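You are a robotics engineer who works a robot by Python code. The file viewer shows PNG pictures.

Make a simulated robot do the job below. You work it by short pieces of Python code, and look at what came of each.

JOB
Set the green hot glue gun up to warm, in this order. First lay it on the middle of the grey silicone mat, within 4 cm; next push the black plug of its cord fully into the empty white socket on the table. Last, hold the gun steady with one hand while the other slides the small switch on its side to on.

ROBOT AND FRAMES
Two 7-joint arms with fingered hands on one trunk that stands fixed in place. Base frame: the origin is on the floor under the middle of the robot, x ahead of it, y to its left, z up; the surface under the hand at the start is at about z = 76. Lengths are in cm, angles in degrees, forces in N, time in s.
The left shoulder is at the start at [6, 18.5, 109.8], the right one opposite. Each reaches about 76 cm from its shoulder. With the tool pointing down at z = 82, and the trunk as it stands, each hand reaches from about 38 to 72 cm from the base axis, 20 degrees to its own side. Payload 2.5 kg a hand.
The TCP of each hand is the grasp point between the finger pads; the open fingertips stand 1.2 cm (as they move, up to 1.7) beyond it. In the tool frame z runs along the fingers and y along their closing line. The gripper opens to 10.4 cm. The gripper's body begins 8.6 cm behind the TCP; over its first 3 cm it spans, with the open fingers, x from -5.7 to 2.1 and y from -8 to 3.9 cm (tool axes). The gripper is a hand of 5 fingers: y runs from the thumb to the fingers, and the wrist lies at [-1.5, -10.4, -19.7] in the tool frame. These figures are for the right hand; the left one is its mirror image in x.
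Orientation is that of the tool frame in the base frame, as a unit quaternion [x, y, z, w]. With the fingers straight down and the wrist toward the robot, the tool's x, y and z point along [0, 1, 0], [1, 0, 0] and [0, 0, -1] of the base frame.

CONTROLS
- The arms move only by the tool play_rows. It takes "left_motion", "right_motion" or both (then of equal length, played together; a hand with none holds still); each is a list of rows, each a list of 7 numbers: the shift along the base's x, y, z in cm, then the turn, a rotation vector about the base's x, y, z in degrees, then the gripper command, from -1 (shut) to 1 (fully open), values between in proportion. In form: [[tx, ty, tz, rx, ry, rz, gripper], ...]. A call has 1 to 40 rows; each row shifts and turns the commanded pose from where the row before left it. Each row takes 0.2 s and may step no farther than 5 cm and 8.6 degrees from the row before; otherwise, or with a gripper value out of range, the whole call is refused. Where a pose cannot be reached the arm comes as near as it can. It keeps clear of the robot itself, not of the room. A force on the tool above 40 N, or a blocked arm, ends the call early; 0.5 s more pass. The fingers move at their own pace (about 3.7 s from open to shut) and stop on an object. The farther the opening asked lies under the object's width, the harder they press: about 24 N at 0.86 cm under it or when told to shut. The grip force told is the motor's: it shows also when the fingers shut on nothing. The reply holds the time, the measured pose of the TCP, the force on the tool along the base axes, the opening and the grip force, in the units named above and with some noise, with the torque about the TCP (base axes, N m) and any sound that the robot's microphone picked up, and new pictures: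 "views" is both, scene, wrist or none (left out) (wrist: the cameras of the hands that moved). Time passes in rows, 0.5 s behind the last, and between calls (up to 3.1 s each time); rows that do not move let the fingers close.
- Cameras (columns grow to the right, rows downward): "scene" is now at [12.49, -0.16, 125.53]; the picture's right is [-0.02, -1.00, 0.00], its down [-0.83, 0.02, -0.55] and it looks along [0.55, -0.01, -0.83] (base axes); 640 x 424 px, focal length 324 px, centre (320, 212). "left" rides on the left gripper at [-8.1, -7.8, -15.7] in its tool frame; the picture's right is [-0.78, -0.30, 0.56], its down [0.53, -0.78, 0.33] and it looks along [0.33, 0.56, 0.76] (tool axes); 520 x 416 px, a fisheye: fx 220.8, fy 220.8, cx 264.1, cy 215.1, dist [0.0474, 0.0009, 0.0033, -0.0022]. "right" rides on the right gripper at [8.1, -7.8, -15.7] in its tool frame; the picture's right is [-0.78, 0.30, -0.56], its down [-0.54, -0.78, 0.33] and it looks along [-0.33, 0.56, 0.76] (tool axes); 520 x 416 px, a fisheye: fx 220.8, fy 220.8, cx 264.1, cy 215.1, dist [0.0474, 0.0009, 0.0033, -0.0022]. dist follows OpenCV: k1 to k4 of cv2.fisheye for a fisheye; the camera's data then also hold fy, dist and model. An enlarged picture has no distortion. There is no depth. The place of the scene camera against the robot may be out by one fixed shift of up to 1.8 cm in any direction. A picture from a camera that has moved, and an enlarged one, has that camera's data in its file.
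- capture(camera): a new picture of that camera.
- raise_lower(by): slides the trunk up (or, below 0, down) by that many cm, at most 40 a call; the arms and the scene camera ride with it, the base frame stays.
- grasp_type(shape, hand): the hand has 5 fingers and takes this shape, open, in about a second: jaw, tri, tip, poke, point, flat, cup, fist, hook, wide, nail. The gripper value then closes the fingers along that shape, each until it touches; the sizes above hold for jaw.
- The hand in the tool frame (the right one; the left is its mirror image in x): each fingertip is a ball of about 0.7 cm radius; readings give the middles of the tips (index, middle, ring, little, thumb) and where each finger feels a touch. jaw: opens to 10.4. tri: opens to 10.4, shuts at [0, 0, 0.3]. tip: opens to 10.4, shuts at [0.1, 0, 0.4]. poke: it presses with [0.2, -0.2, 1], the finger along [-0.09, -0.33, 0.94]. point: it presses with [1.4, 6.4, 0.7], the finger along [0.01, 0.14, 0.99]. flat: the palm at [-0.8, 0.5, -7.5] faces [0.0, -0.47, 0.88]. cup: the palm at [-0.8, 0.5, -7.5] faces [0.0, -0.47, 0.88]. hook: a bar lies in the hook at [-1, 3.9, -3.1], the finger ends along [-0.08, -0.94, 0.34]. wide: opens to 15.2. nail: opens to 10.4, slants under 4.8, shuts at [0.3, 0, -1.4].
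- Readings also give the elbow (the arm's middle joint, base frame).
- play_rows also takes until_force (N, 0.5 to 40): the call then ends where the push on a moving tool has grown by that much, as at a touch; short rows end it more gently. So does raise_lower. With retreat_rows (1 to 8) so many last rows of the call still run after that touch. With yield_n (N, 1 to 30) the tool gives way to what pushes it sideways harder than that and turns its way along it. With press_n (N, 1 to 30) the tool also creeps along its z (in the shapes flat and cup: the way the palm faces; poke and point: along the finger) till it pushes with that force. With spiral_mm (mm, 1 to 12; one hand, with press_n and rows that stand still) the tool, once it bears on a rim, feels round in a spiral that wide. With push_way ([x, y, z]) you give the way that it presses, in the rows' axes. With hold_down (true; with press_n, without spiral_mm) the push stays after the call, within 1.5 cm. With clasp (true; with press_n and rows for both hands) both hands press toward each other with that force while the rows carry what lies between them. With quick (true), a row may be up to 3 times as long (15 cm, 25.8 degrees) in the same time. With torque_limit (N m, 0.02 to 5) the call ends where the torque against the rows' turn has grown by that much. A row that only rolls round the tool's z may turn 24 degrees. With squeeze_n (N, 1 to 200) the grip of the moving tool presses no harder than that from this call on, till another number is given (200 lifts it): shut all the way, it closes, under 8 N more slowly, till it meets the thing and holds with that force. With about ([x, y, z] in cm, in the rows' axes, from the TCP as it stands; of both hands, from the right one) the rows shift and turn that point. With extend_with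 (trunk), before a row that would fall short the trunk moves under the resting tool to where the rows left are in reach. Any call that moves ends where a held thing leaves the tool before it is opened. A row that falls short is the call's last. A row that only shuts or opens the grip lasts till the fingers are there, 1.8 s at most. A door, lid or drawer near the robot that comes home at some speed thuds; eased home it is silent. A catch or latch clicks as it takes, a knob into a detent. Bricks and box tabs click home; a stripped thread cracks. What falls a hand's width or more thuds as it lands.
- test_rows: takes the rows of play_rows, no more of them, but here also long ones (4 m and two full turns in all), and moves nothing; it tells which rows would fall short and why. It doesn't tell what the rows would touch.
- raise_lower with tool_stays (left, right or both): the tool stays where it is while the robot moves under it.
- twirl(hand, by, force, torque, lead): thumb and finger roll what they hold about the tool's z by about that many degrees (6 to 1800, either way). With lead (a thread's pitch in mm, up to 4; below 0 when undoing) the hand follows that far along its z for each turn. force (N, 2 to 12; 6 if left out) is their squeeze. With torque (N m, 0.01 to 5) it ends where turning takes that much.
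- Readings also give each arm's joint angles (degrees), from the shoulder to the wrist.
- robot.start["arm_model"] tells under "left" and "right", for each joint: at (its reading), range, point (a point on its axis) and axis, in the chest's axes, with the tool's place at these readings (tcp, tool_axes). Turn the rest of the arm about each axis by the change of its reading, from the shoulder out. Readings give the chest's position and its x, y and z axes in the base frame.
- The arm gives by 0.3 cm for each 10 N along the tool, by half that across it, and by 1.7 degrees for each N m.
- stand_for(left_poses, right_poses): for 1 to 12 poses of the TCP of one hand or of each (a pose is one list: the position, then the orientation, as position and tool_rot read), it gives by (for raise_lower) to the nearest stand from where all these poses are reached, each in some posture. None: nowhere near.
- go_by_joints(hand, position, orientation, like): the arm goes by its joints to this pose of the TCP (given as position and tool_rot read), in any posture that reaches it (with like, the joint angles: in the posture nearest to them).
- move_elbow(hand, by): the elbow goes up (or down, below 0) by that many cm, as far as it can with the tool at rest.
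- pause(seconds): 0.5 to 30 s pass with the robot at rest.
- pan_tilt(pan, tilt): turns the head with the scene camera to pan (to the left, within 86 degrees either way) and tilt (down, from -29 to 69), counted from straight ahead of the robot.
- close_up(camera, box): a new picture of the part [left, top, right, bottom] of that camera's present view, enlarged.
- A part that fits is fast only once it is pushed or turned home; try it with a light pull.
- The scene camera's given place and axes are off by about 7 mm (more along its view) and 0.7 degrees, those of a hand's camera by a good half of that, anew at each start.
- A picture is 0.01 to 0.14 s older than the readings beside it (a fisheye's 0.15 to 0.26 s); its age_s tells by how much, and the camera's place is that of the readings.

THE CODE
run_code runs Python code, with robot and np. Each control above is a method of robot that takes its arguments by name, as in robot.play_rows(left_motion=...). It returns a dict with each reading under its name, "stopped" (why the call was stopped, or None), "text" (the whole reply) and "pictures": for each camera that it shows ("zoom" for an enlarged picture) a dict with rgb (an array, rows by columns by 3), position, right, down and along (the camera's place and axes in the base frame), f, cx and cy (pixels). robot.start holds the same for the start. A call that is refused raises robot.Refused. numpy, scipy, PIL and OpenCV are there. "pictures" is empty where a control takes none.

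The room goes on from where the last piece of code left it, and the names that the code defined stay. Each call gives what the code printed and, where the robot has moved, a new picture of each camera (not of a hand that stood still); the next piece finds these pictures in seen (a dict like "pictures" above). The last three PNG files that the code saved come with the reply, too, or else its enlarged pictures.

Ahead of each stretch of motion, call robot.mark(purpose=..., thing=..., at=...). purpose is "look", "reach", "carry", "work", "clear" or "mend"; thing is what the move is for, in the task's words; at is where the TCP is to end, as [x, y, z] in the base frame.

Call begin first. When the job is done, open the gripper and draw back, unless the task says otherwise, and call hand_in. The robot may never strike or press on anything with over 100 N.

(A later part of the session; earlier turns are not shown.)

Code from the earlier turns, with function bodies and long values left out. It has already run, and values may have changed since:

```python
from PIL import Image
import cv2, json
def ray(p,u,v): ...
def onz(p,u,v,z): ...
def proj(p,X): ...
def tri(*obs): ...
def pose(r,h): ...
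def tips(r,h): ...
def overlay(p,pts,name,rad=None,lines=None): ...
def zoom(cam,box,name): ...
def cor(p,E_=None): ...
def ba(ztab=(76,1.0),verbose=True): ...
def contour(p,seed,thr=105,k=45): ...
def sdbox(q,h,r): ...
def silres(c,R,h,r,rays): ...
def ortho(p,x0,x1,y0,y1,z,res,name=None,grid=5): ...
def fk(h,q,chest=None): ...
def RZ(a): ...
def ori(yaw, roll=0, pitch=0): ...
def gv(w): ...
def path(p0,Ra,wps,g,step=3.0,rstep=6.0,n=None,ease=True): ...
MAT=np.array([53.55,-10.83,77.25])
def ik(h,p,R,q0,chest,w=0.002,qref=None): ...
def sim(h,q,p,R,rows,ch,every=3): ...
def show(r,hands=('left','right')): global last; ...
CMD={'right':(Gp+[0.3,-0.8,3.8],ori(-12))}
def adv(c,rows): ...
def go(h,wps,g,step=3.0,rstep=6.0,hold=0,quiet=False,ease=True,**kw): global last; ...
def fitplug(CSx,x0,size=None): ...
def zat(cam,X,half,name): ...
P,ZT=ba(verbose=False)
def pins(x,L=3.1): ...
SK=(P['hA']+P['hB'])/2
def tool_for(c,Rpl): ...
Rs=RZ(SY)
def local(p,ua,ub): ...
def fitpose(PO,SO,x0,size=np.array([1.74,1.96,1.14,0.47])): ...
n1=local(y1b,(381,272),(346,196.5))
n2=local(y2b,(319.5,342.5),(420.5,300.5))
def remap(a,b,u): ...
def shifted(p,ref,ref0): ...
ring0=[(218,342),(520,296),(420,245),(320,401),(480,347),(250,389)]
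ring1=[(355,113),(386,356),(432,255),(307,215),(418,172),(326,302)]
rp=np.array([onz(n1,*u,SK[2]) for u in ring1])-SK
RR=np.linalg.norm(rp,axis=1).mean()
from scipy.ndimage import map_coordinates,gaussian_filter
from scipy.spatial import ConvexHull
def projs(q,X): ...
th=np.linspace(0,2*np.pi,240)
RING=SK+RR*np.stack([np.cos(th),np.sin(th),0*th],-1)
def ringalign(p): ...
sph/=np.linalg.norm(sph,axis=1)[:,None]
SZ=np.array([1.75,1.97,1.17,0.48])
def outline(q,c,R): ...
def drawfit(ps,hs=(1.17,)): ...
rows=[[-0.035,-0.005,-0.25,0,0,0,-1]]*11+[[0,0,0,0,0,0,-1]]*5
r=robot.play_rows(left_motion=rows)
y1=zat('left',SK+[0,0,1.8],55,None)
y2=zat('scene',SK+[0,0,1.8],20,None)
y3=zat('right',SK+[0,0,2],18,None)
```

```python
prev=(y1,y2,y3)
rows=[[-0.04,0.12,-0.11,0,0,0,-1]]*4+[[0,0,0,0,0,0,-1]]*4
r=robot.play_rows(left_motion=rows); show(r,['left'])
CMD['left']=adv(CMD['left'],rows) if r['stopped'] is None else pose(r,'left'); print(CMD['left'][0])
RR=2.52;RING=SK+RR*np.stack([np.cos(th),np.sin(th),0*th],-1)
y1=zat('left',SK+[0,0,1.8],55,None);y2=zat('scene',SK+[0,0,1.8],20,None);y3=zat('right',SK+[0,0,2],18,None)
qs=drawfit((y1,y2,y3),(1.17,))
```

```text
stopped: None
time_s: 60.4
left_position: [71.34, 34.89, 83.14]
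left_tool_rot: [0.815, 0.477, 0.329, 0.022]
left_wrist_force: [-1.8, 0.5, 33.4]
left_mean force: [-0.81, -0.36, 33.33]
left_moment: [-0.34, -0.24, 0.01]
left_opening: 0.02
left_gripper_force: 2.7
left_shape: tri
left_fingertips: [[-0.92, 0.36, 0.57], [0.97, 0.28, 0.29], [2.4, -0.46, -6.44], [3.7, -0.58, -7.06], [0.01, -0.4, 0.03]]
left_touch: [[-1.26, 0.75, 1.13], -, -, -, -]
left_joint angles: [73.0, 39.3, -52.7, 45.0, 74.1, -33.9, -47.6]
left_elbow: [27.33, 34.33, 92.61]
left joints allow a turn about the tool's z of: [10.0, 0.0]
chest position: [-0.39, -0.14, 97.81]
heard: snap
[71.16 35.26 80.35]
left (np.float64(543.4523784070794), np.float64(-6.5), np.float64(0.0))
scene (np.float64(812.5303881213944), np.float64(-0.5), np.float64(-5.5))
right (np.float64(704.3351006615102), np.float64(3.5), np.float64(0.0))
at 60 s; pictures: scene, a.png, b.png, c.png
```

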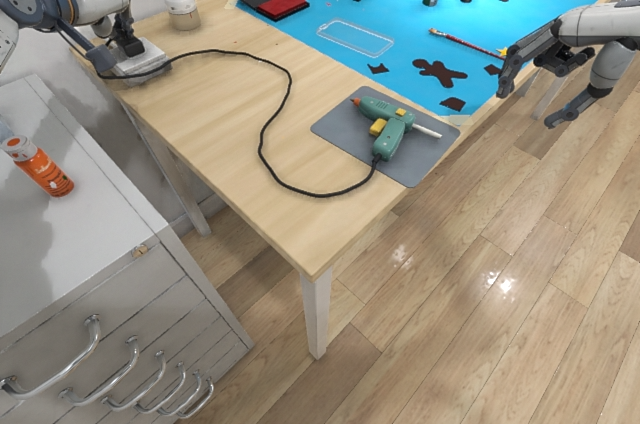

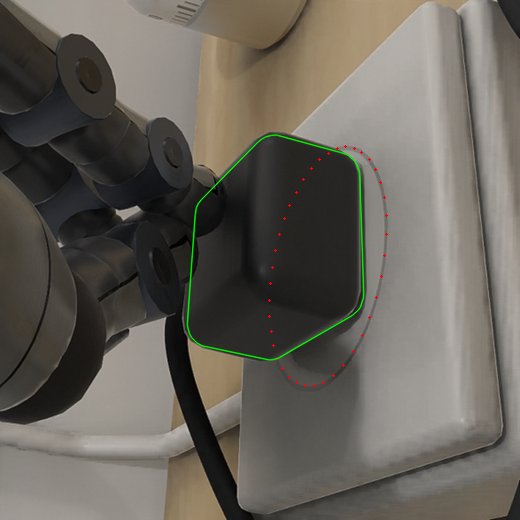

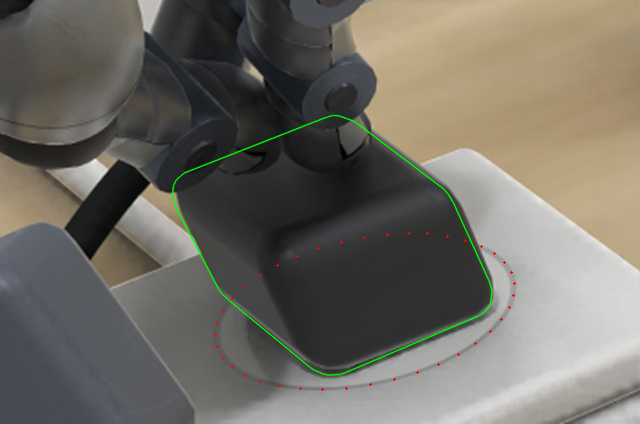

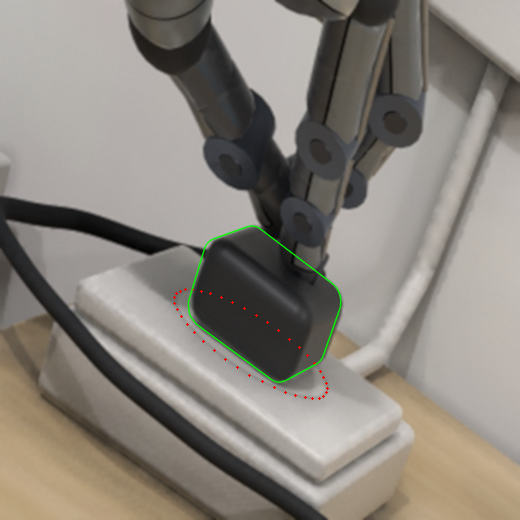

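```python
print({k:P[k] for k in P if k.endswith('2') and k[0]!='c'})
AY=54.0;A=np.array([np.cos(np.radians(AY)),np.sin(np.radians(AY)),0]); B=np.array([A[1],-A[0],0])
GH=np.array([56.8,-9.87,77.75])+0.5*A; RH=ori(AY-90,-12,0)
robot.mark(purpose='reach',thing='green hot glue gun',at=GH.tolist())
c,R=CMD['left']
un=[[0.12,-0.05,0.8,0,0,0,-1]]*4+[[0,-0.1,1.3,0,0,0,-1]]
c1,_=adv(CMD['left'],un)
rows=un+path(c1,R,[(c1+[-1.5,-3,3],ori(-35,28,14)),(GH+[2.5,8,10],ori(-36,-6,2)),(GH-RH.apply([0,0,4.5]),RH)],gv(5.6),step=3.2,rstep=6)+[[0,0,0,0,0,0,gv(5.6)]]
t=robot.test_rows(left_motion=rows+[[*RH.apply([0,0,4.5]),0,0,0,0]])['text'];print(len(rows),t)
if t.startswith('every'):
    r=robot.play_rows(left_motion=rows); show(r,['left']); CMD['left']=adv(CMD['left'],rows)
    p,R=pose(r,'left'); print(CMD['left'][0]-p,np.degrees((CMD['left'][1]*R.inv()).as_rotvec()))
    y1=zat('left',GH-2*A,75,'a');y2=zat('scene',SK+[0,0,1.8],20,'b');y3=zat('right',GH-2*A+[0,0,2],42,'c')
```

```text
{'scrF2': array([57.31, -8.77, 78.6 ]), 'scrR2': array([ 54.11, -14.63,  78.61]), 'scrH2': array([47.53, -9.7 , 78.6 ]), 'led2': array([ 48.94, -10.47,  78.61]), 'sw2': array([ 54.31, -13.03,  79.12])}
23 every row is in reach
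left fingertips at the last pose, as now bent (base frame): [[56.7, -10.6, 77.2], [57.6, -9.0, 77.0], [58.9, -6.3, 83.4], [59.5, -5.2, 83.6], [56.6, -9.4, 77.5]]
stopped: None
time_s: 65.2
left_position: [57.51, -8.92, 82.04]
left_tool_rot: [0.887, 0.45, -0.095, 0.047]
left_wrist_force: [0.2, 0.8, 0.4]
left_moment: [-0.05, 0.04, -0.01]
left_opening: 5.69
left_gripper_force: 0.0
left_shape: tri
left_fingertips: [[-0.9, 3.47, 0.41], [0.89, 3.51, 0.36], [2.54, -0.64, -5.53], [3.6, -0.83, -6.27], [0.07, -3.53, 0.3]]
left_joint angles: [81.3, 2.3, -61.3, 51.7, 70.4, -67.7, 11.1]
left_elbow: [32.77, 17.83, 94.35]
left joints allow a turn about the tool's z of: [30.0, -60.0]
chest position: [0.06, 0.03, 97.77]
[0.13 0.21 0.11] [ 0.06 -0.2   0.21]
at 65 s; pictures: scene, left, a.png, b.png, c.png
```

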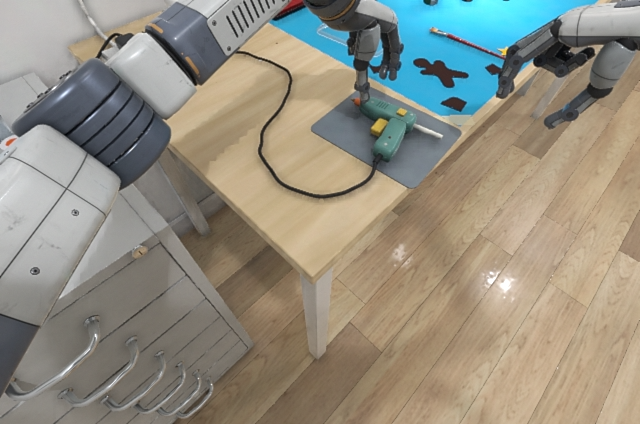

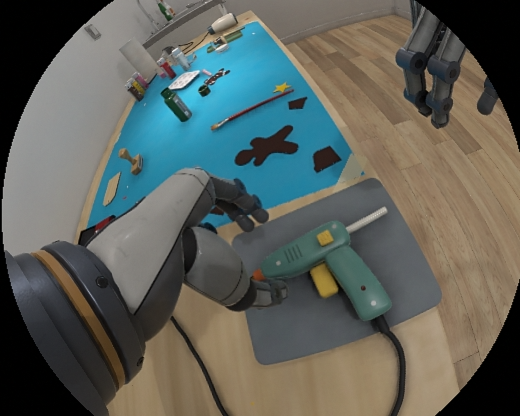

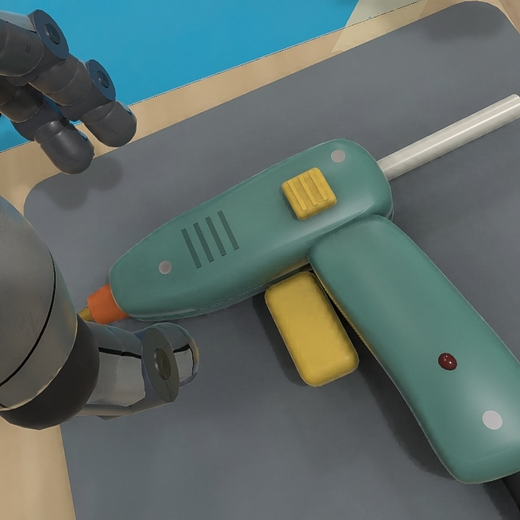

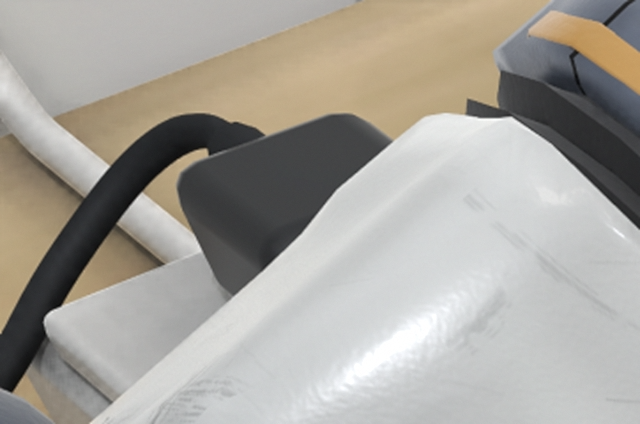

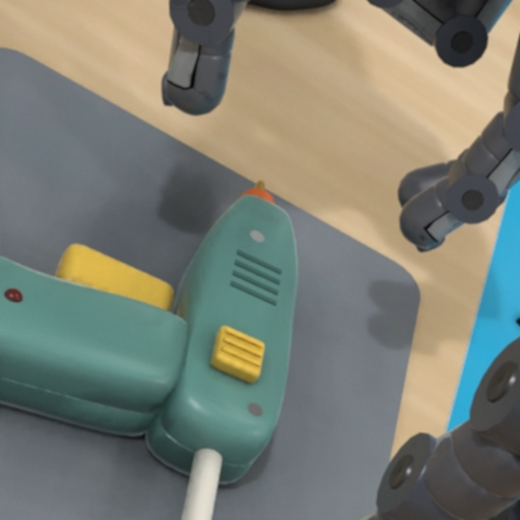

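```python
off=[]
for n,u in (('scrF2',(165,267.5)),('scrR2',(338,155.5)),('led2',(447.5,361.5)),('scrH2',(492,420))):
    off.append(onz(cor(y1),*u,78.6)-P[n])
print(np.array(off)); off=np.mean(off[:2],0)
print('switch',tri((cor(y1),308.5,191.5),(cor(y3),239.5,349.5)))
swoff=(y1,y3)
assert np.linalg.norm(off)<0.4
GHc=GH+0.5*off+[0.1,0.1,0.1]
r=go('left',[(GHc,RH)],gv(5.6),step=1.5,until_force=6,quiet=True); print(r['left_position'],GH)
if r['stopped'] is None:
    robot.mark(purpose='work',thing='hold the green hot glue gun steady',at=GH.tolist())
    r=robot.play_rows(left_motion=[[0,0,0,0,0,0,-1]]*2); show(r,['left'])
y1=zat('left',GH-2.5*A,75,'a');y2=zat('scene',GH-2.5*A,32,'b');y3=zat('right',GH-2*A+[0,0,2],42,'c')
```

```text
[[-0.11 -0.18 -0.  ]
 [-0.02 -0.17 -0.01]
 [-0.   -0.19 -0.01]
 [-0.   -0.2  -0.  ]]
switch (array([ 54.16, -13.14,  79.33]), [0.04, 0.04])
[56.98, -9.54, 77.69] [57.09 -9.47 77.75]
stopped: None
time_s: 69.8
left_position: [56.98, -9.56, 77.66]
left_tool_rot: [0.886, 0.451, -0.095, 0.048]
left_wrist_force: [0.1, -0.2, -0.8]
left_mean force: [-0.04, 0.12, 0.15]
left_moment: [-0.04, -0.04, 0.03]
left_opening: 1.94
left_gripper_force: 24.5
left_shape: tri
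left_fingertips: [[-0.99, 1.78, 0.35], [0.94, 1.71, 0.41], [2.49, -0.71, -6.18], [3.59, -0.68, -6.83], [-0.02, -2.07, 0.35]]
left_touch: [[-0.85, 1.38, 0.41], [0.78, 1.31, 0.36], -, -, [-0.08, -1.59, 0.29]]
left_joint angles: [76.1, 2.5, -62.9, 53.6, 67.4, -63.6, 12.1]
left_elbow: [32.26, 17.93, 92.06]
left joints allow a turn about the tool's z of: [30.0, -70.0]
chest position: [0.06, 0.03, 97.77]
at 70 s; pictures: scene, left, a.png, b.png, c.png
```

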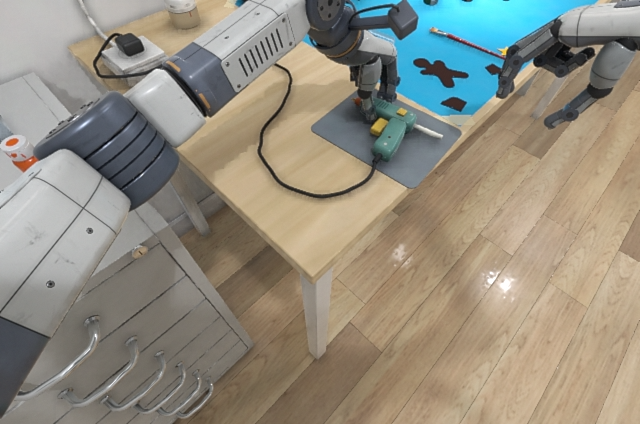

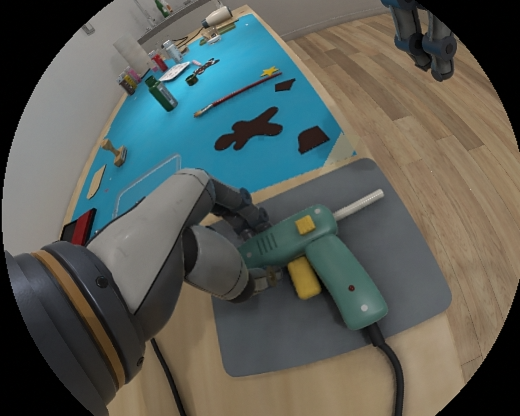

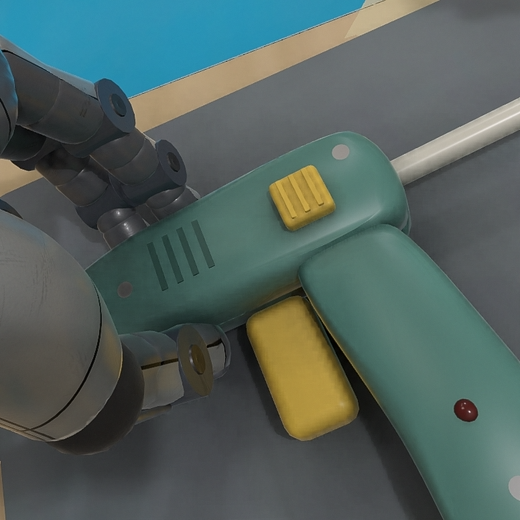

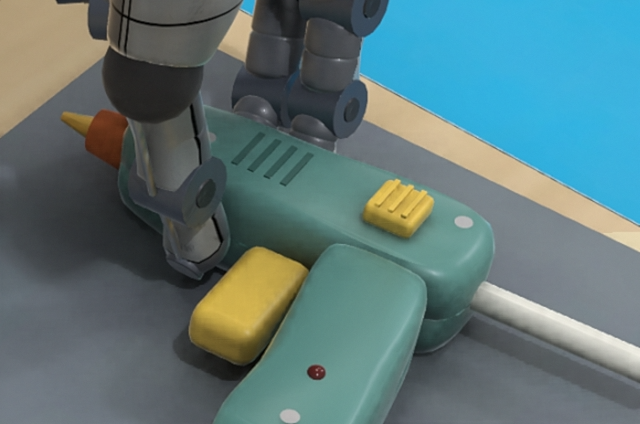

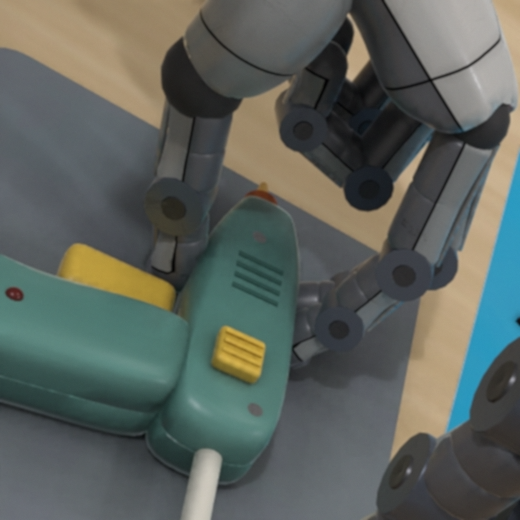

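```python
off_l,off_s=y1,y2
SWc,e=tri((cor(y1),302,194),(cor(y2),401,200),(cor(y3),239.5,349.5));print(SWc,e)
SR,e=tri((cor(y1),341,152),(cor(y2),463.5,222),(cor(y3),255.5,409.5));print(SR,e)
RS=ori(50,5,8)
tip0=np.array([SWc[0],SWc[1],SR[2]+0.9])-1.7*A
robot.mark(purpose='reach',thing='small switch on the glue gun',at=(tip0-RS.apply([1.4,6.4,0])).tolist())
r=robot.grasp_type(shape='point',hand='right'); show(r,['right'])
ft=np.array(r['right_fingertips']); print(RS.apply(ft-ft[0]))
print(CMD['right'][0]-pose(r,'right')[0])
TS=tip0-RS.apply(ft[0])
rows=path(*CMD['right'],[(TS-2*A+[0,0,3.5],RS),(TS+[0,0,1.3],RS),(TS,RS),(TS+1.8*A,RS)],1)
print(robot.test_rows(right_motion=rows)['text'])
```

```text
[ 54.39 -13.04  79.13] [0.05, 0.06, 0.02]
[ 54.29 -14.64  78.6 ] [0.03, 0.08, 0.05]
stopped: None
time_s: 71.4
right_position: [46.0, -25.93, 86.93]
right_tool_rot: [0.378, 0.919, 0.105, -0.029]
right_wrist_force: [-0.3, 0.6, 1.5]
right_moment: [-0.03, 0.02, -0.01]
right_opening: 0.0
right_gripper_force: 0.1
right_shape: point
right_fingertips: [[1.43, 6.62, -0.06], [-0.96, -0.74, -5.55], [-2.45, -0.9, -5.69], [-3.87, -1.05, -6.24], [1.88, 3.35, -2.8]]
right_joint angles: [74.6, 74.0, -57.6, 93.3, 113.9, -68.5, -26.0]
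right_elbow: [15.15, -44.11, 96.56]
chest position: [0.06, 0.03, 97.77]
[[  0.     0.     0.  ]
 [ -2.97  -7.98   4.19]
 [ -1.92  -9.07   4.17]
 [ -0.93 -10.17   4.57]
 [ -2.49  -2.64   2.29]]
[ 0.   -0.07  0.07]
every row is in reach
right fingertips at the last pose, as now bent (base frame): [[54.6, -12.9, 79.5], [51.5, -20.7, 83.6], [52.5, -22.0, 83.6], [53.5, -23.1, 84.0], [52.0, -15.5, 81.6]]
at 71 s; pictures: scene, right
```

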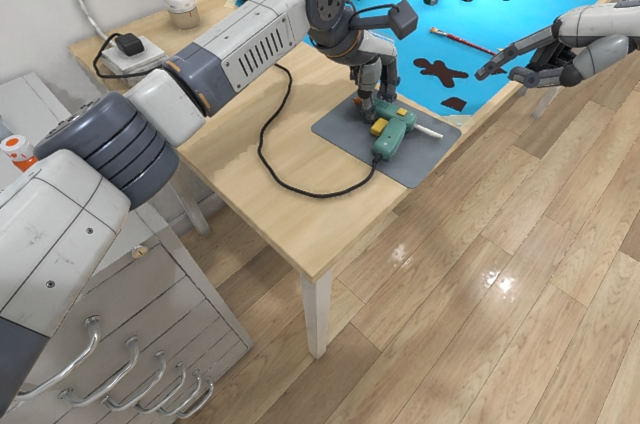

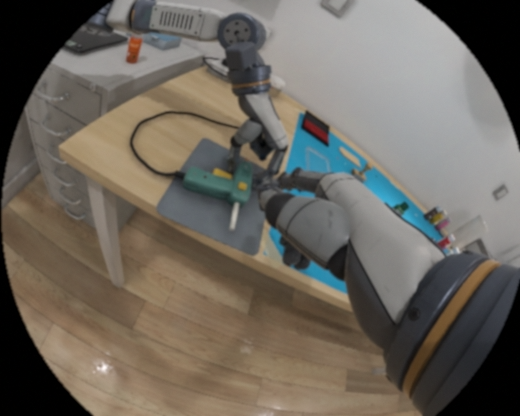

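```python
r=go('right',[(TS-1.2*A+[0,0,3.2],RS),(TS+[0,0,1.0],RS)],1,step=2,hold=2)
print(CMD['right'][0]-pose(r,'right')[0]); t=tips(r,'right')[0]; print((t-SWc)@A,(t-SWc)@B,t[2])
y1=zat('left',SWc-0.7*A+[0,0,.6],42,None);y2=zat('scene',SWc-0.7*A+[0,0,.8],20,None);y3=zat('right',SWc+[0,0,1],32,None)
for z,n in zip((y1,y2,y3),'abc'): overlay(cor(z),[t],n,0.7,[[t,t-[0,0,t[2]-78.6]],[SWc-2*A-[0,0,.53],SWc-.7*A-[0,0,.53],SWc-.7*A,SWc+.7*A]])
```

```text
stopped: None
time_s: 73.3
right_position: [50.38, -20.11, 79.24]
right_tool_rot: [0.343, 0.936, 0.08, -0.015]
right_wrist_force: [0.1, -1.0, 0.7]
right_mean force: [0.06, -0.11, -0.1]
right_moment: [0.02, 0.0, 0.01]
right_opening: 9.63
right_gripper_force: 0.0
right_shape: point
right_fingertips: [[1.44, 6.23, 0.02], [-1.06, -0.66, -5.76], [-2.43, -1.01, -6.33], [-3.68, -0.97, -6.69], [1.79, 3.11, -2.68]]
right_joint angles: [69.1, 60.5, -62.1, 88.9, 103.6, -60.4, -27.8]
right_elbow: [20.19, -41.26, 93.32]
right joints allow a turn about the tool's z of: [200.0, -80.0]
chest position: [0.06, 0.03, 97.77]
[-0.1  -0.22  0.16]
-1.8309240601208898 -0.02647016669029196 80.20825984385777
at 73 s; pictures: scene, right, a.png, b.png, c.png
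```

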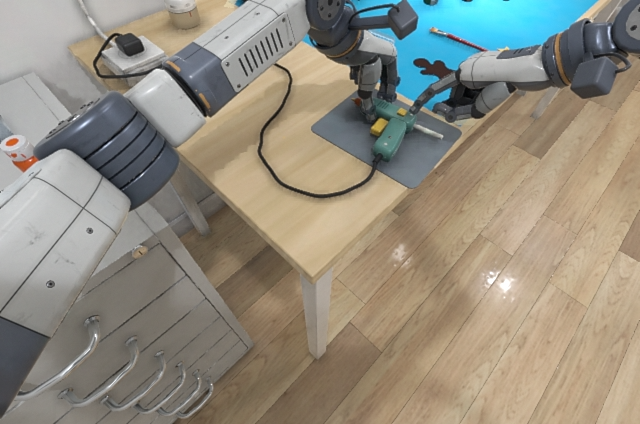

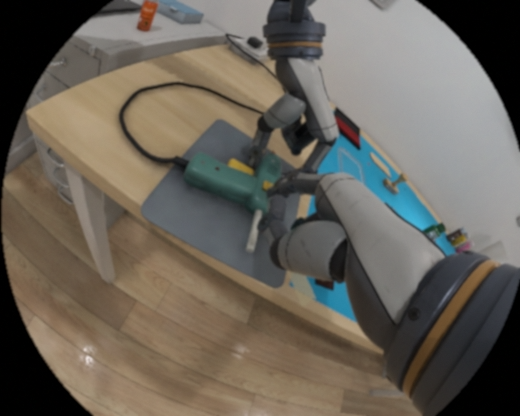

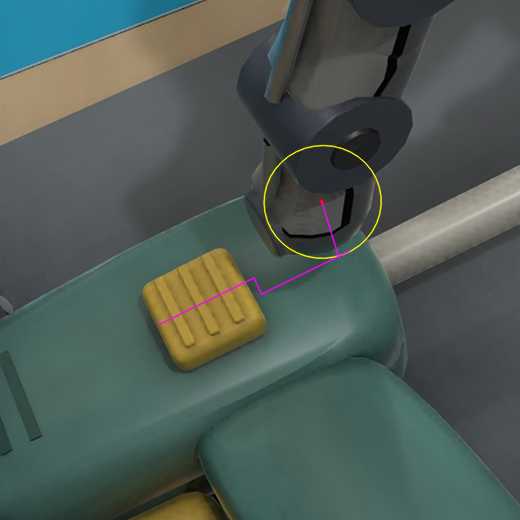

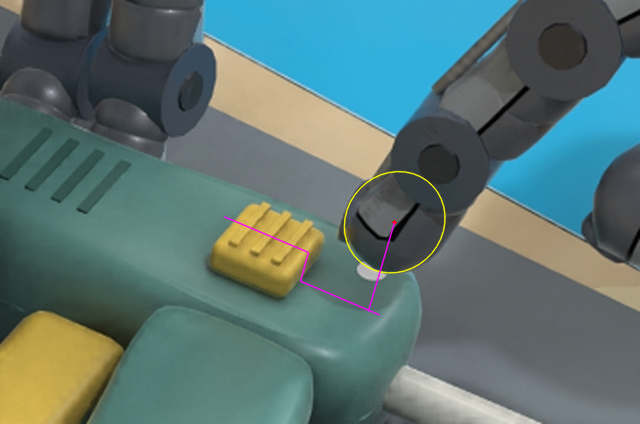

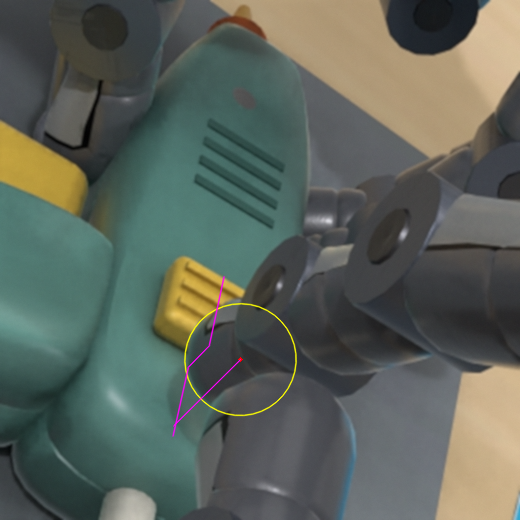

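```python
ref_l=y1
robot.mark(purpose='work',thing='small switch on the glue gun',at=(TS+1.6*A).tolist())
rows=[[*(-0.025*B+[0,0,-0.18]),0,0,0,1]]*4
r=robot.play_rows(right_motion=rows,until_force=2.5)
CMD['right']=adv(CMD['right'],rows) if r['stopped'] is None else pose(r,'right')
t=tips(r,'right')[0]; print(r['stopped'],r['right_wrist_force'],r.get('right_touch'),(t-SWc)@A,(t-SWc)@B,t[2])
y0=zat('scene',SWc-0.7*A+[0,0,.8],20,'a')
rows=[[*(0.14*A),0,0,0,1]]*10+[[0,0,0,0,0,0,1]]*2
r=robot.play_rows(right_motion=rows,until_force=10); show(r)
CMD['right']=adv(CMD['right'],rows) if r['stopped'] is None else pose(r,'right')
t=tips(r,'right')[0]; print((t-SWc)@A,(t-SWc)@B,t[2])
y1=zat('left',GH-2.5*A,75,'b');y2=zat('scene',GH-2.5*A,32,'c')
```

```text
None [-0.8, 0.3, -0.3] None -1.7771993058771958 -0.13966756410496237 79.58825984385778
stopped: None
time_s: 77.1
left_position: [57.0, -9.53, 77.66]
left_tool_rot: [0.887, 0.45, -0.095, 0.047]
left_wrist_force: [1.0, 1.1, -0.1]
left_mean force: [0.69, 1.05, 0.24]
left_moment: [0.03, 0.0, -0.01]
left_opening: 1.88
left_gripper_force: 23.3
left_shape: tri
left_fingertips: [[-0.99, 1.78, 0.35], [0.94, 1.71, 0.41], [2.54, -0.43, -6.57], [3.72, -0.47, -7.12], [-0.18, -2.03, 0.23]]
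left_touch: [[-0.85, 1.43, 0.36], [0.79, 1.24, 0.38], -, -, [-0.15, -1.6, 0.31]]
left_joint angles: [76.1, 2.5, -62.9, 53.6, 67.5, -63.6, 12.0]
left_elbow: [32.26, 17.93, 92.06]
right_position: [51.03, -19.14, 78.62]
right_tool_rot: [0.342, 0.936, 0.078, -0.015]
right_wrist_force: [-0.2, -1.9, 0.1]
right_mean force: [-0.67, -1.31, -0.15]
right_moment: [-0.04, 0.0, 0.05]
right_opening: 0.01
right_gripper_force: 0.1
right_shape: point
right_fingertips: [[1.39, 6.32, 0.02], [-1.06, -0.66, -5.76], [-2.43, -1.01, -6.33], [-3.68, -0.97, -6.69], [1.79, 3.11, -2.68]]
right_touch: [[1.05, 6.99, 0.51], -, -, -, -]
right_joint angles: [68.9, 58.4, -62.5, 87.8, 102.1, -59.6, -27.0]
right_elbow: [20.9, -40.49, 93.17]
right joints allow a turn about the tool's z of: [190.0, -70.0]
chest position: [0.07, 0.03, 97.77]
-0.5768188027556583 -0.02732486717209611 79.57203411352565
at 77 s; pictures: scene, right, a.png, b.png, c.png
```

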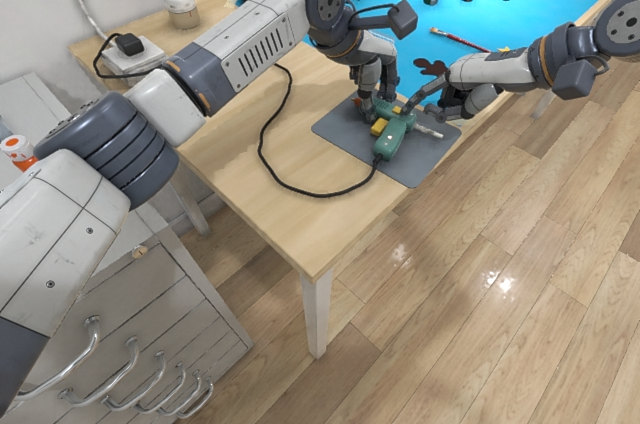

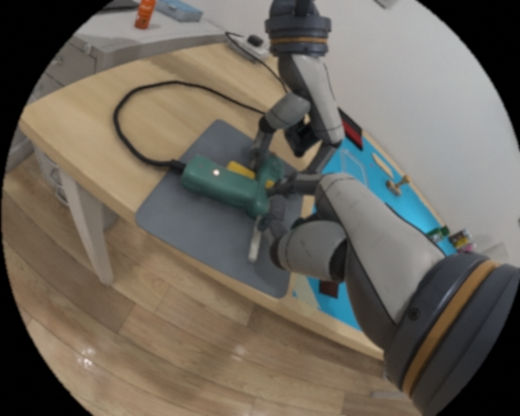

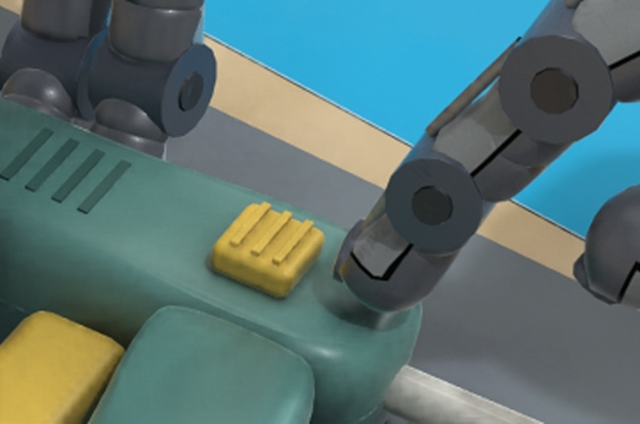

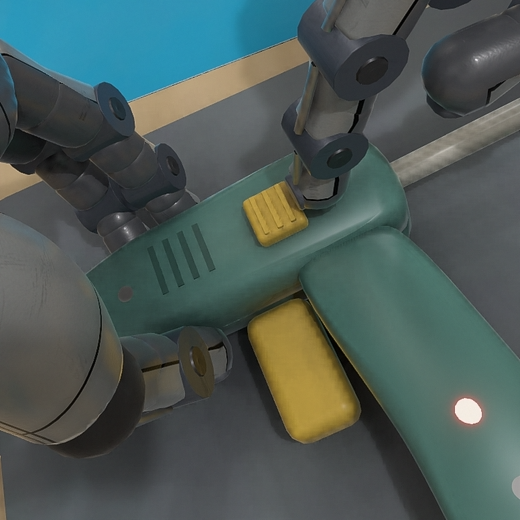

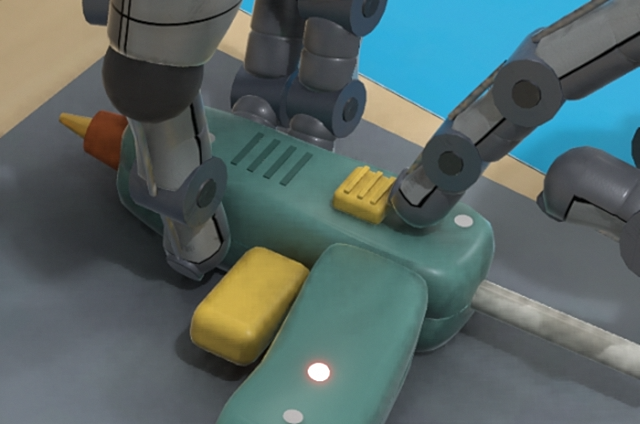

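```python
rows=[[*(0.1*A),0,0,0,1]]*4+[[0,0,0,0,0,0,1]]*2
r=robot.play_rows(right_motion=rows,until_force=5); show(r,['right'])
CMD['right']=adv(CMD['right'],rows) if r['stopped'] is None else pose(r,'right')
t=tips(r,'right')[0]; print((t-SWc)@A,(t-SWc)@B,t[2],r.get('left_mean force'))
y1=zat('left',GH-2.5*A,75,'b');y2=zat('scene',GH-2.5*A,32,'c')
```

```text
stopped: None
time_s: 78.9
right_position: [51.28, -18.91, 78.7]
right_tool_rot: [0.342, 0.936, 0.08, -0.015]
right_wrist_force: [-1.8, -1.4, 0.2]
right_mean force: [-1.89, -2.01, 0.84]
right_moment: [0.05, 0.01, 0.02]
right_opening: 9.61
right_gripper_force: 0.1
right_shape: point
right_fingertips: [[1.46, 6.11, 0.14], [-1.06, -0.66, -5.76], [-2.43, -1.01, -6.33], [-3.68, -0.97, -6.69], [1.79, 3.11, -2.68]]
right_touch: [[1.04, 6.73, 0.64], -, -, -, -]
right_joint angles: [69.1, 57.7, -62.5, 87.4, 101.8, -59.6, -26.8]
right_elbow: [21.41, -40.38, 92.9]
right joints allow a turn about the tool's z of: [190.0, -70.0]
chest position: [0.06, 0.03, 97.77]
-0.4327010576366646 -0.053375520035764436 79.5353952495036 [1.39, 1.52, -0.12]
at 79 s; pictures: scene, right, b.png, c.png
```

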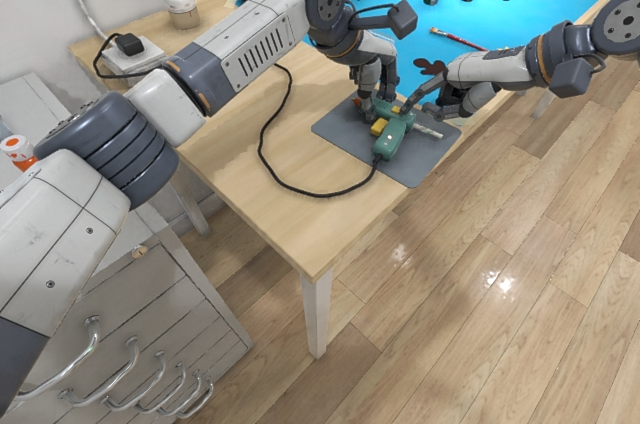

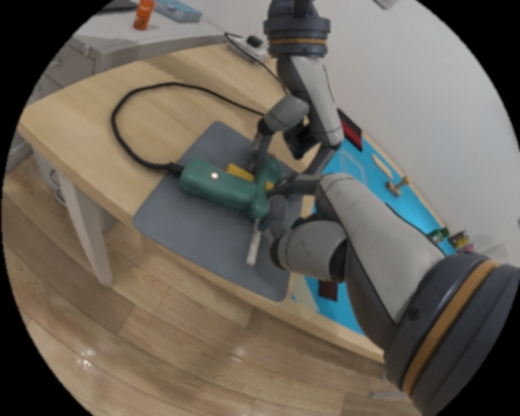

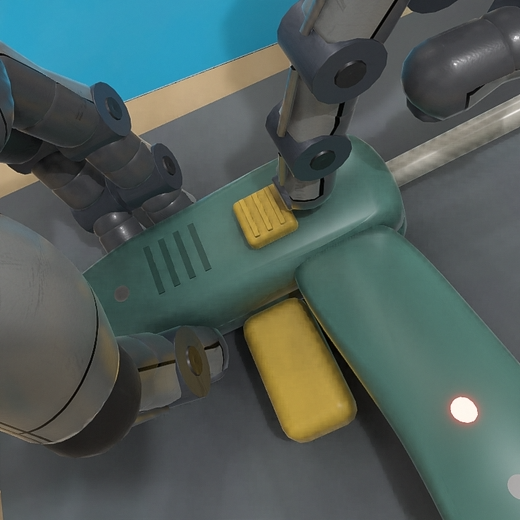

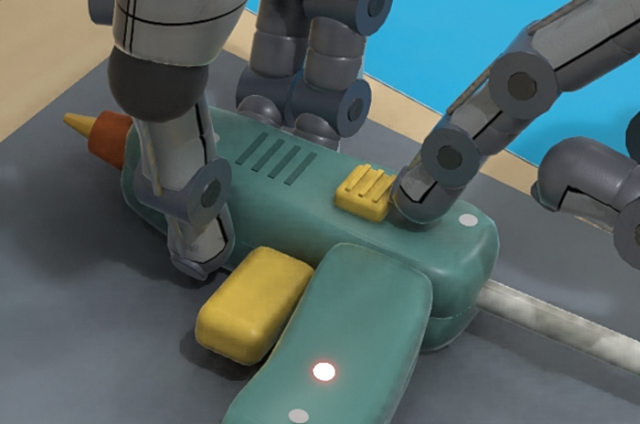

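```python
c,R=CMD['right']; END_R=c-9*A+[0,0,11]
robot.mark(purpose='clear',thing='small switch on the glue gun',at=END_R.tolist())
r=go('right',[(c-0.9*A+[0,0,0.5],R),(c-2.5*A+[0,0,3.5],R),(END_R,R)],1,step=2.5)
y1=zat('left',GH-2.5*A,75,'b');y2=zat('scene',GH-2.5*A,32,'c')
```

```text
stopped: None
time_s: 81.0
right_position: [45.99, -26.13, 89.6]
right_tool_rot: [0.342, 0.936, 0.08, -0.015]
right_wrist_force: [-0.7, 0.7, -0.3]
right_moment: [0.01, -0.02, 0.0]
right_opening: 9.61
right_gripper_force: 0.0
right_shape: point
right_fingertips: [[1.32, 6.21, 0.02], [-1.06, -0.66, -5.76], [-2.43, -1.01, -6.33], [-3.68, -0.97, -6.69], [1.79, 3.11, -2.68]]
right_joint angles: [79.3, 70.4, -55.7, 90.0, 112.2, -76.9, -27.8]
right_elbow: [16.8, -43.59, 97.02]
right joints allow a turn about the tool's z of: [200.0, -60.0]
chest position: [-0.1, 0.01, 97.91]
at 81 s; pictures: scene, right, b.png, c.png
```

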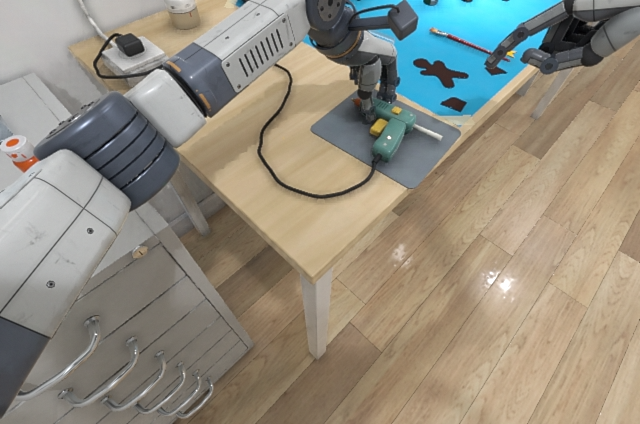

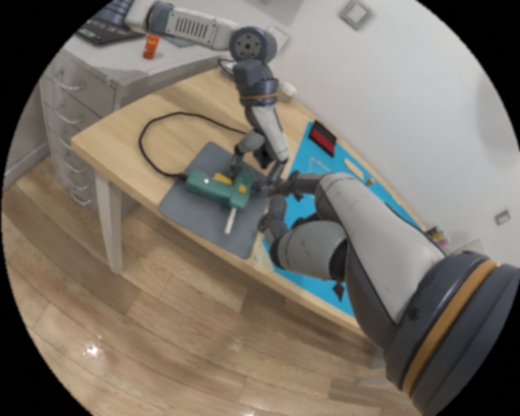

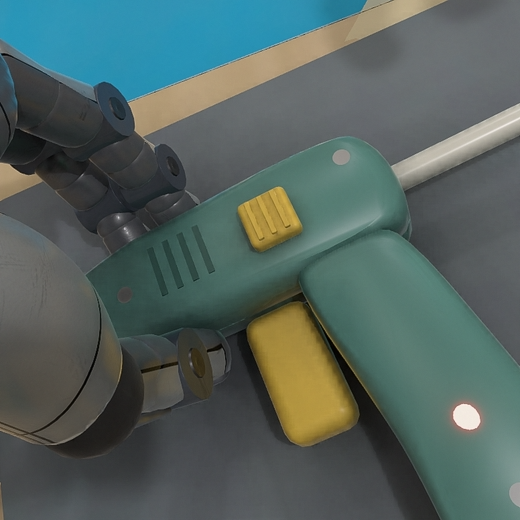

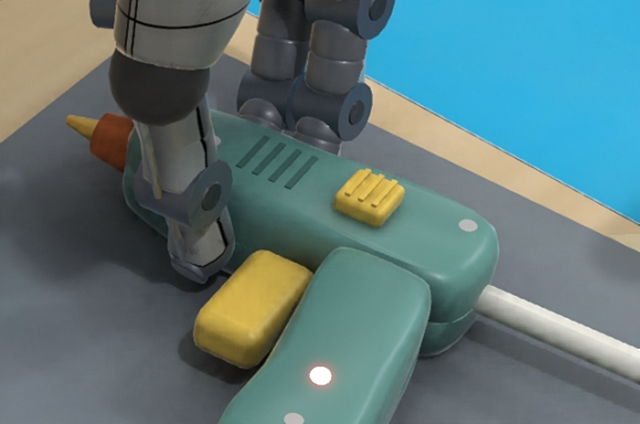

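```python
c,R=CMD['left']; END_L=np.array([55,6,93.]); RE=ori(-25,-8,10)
robot.mark(purpose='clear',thing='green hot glue gun',at=END_L.tolist())
w=[(c-R.apply([0,0,4.5]),R),(END_L,RE)]
print(robot.test_rows(left_motion=path(c,R,w,1))['text'])
r=robot.play_rows(left_motion=[[0,0,0,0,0,0,gv(5.0)]]); print(r['left_opening'],r['stopped'],r.get('left_touch'))
r=go('left',w,1,step=2.8,hold=2)
y1=zat('scene',MAT,55,'a'); y3=zat('right',SK+[0,0,2],18,None)
q=ringalign(y3); im=y3['rgb'].copy(); cv2.polylines(im,[np.round(outline(q,SK+[0,0,1.17],Rs)*16).astype(np.int32)],True,(0,255,0),1,cv2.LINE_AA,4); Image.fromarray(np.hstack([y3['rgb'],im])).save('b.png')
overlay(cor(y1),[P['scrF2'],P['scrR2'],P['scrH2'],MAT],'a',None,[[MAT+4*np.array([np.cos(t),np.sin(t),0]) for t in th]])
```

```text
every row is in reach
left fingertips at the last pose, as now bent (base frame): [[56.0, 4.3, 92.8], [56.7, 5.9, 92.6], [55.1, 9.6, 98.8], [55.4, 10.8, 99.1], [53.0, 6.7, 92.1]]
5.0 None None
stopped: None
time_s: 84.9
left_position: [54.77, 5.89, 92.71]
left_tool_rot: [0.844, 0.525, -0.014, 0.109]
left_wrist_force: [-0.4, -0.3, -0.2]
left_mean force: [-0.2, 0.1, 0.07]
left_moment: [-0.02, -0.01, -0.01]
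left_opening: 9.64
left_gripper_force: 0.1
left_shape: tri
left_fingertips: [[-0.83, 5.89, 0.18], [0.92, 5.96, 0.36], [2.56, -0.69, -5.48], [3.62, -0.74, -6.23], [0.03, -6.01, 0.27]]
left_joint angles: [83.7, 33.5, -54.0, 89.9, 69.7, -77.0, 27.0]
left_elbow: [29.5, 31.87, 96.49]
left joints allow a turn about the tool's z of: [80.0, -120.0]
chest position: [0.01, 0.05, 97.81]
right (np.float64(819.8422161308495), np.float64(2.0), np.float64(0.5))
at 86 s; pictures: scene, left, b.png, a.png
```

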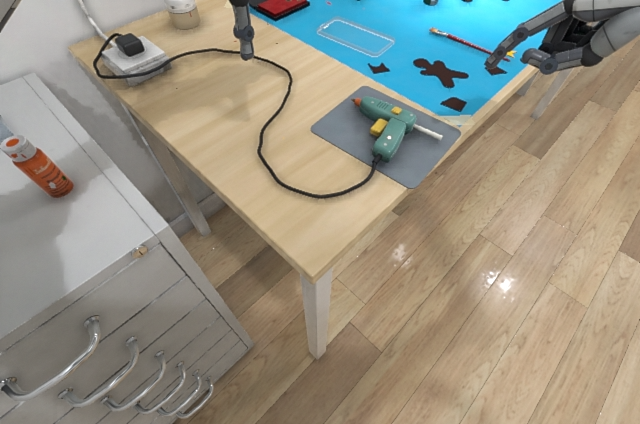

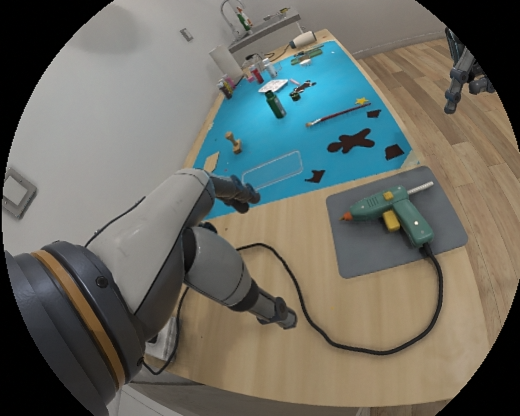

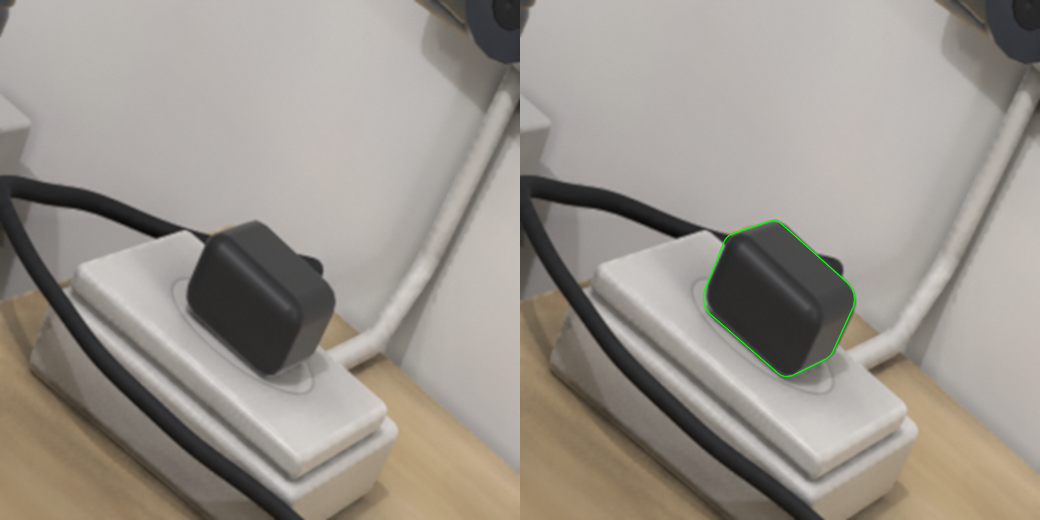

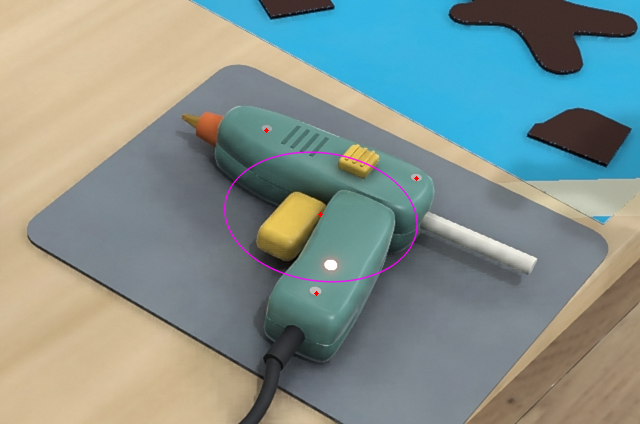

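Request:
hand_in()

```text
Handed in.
```

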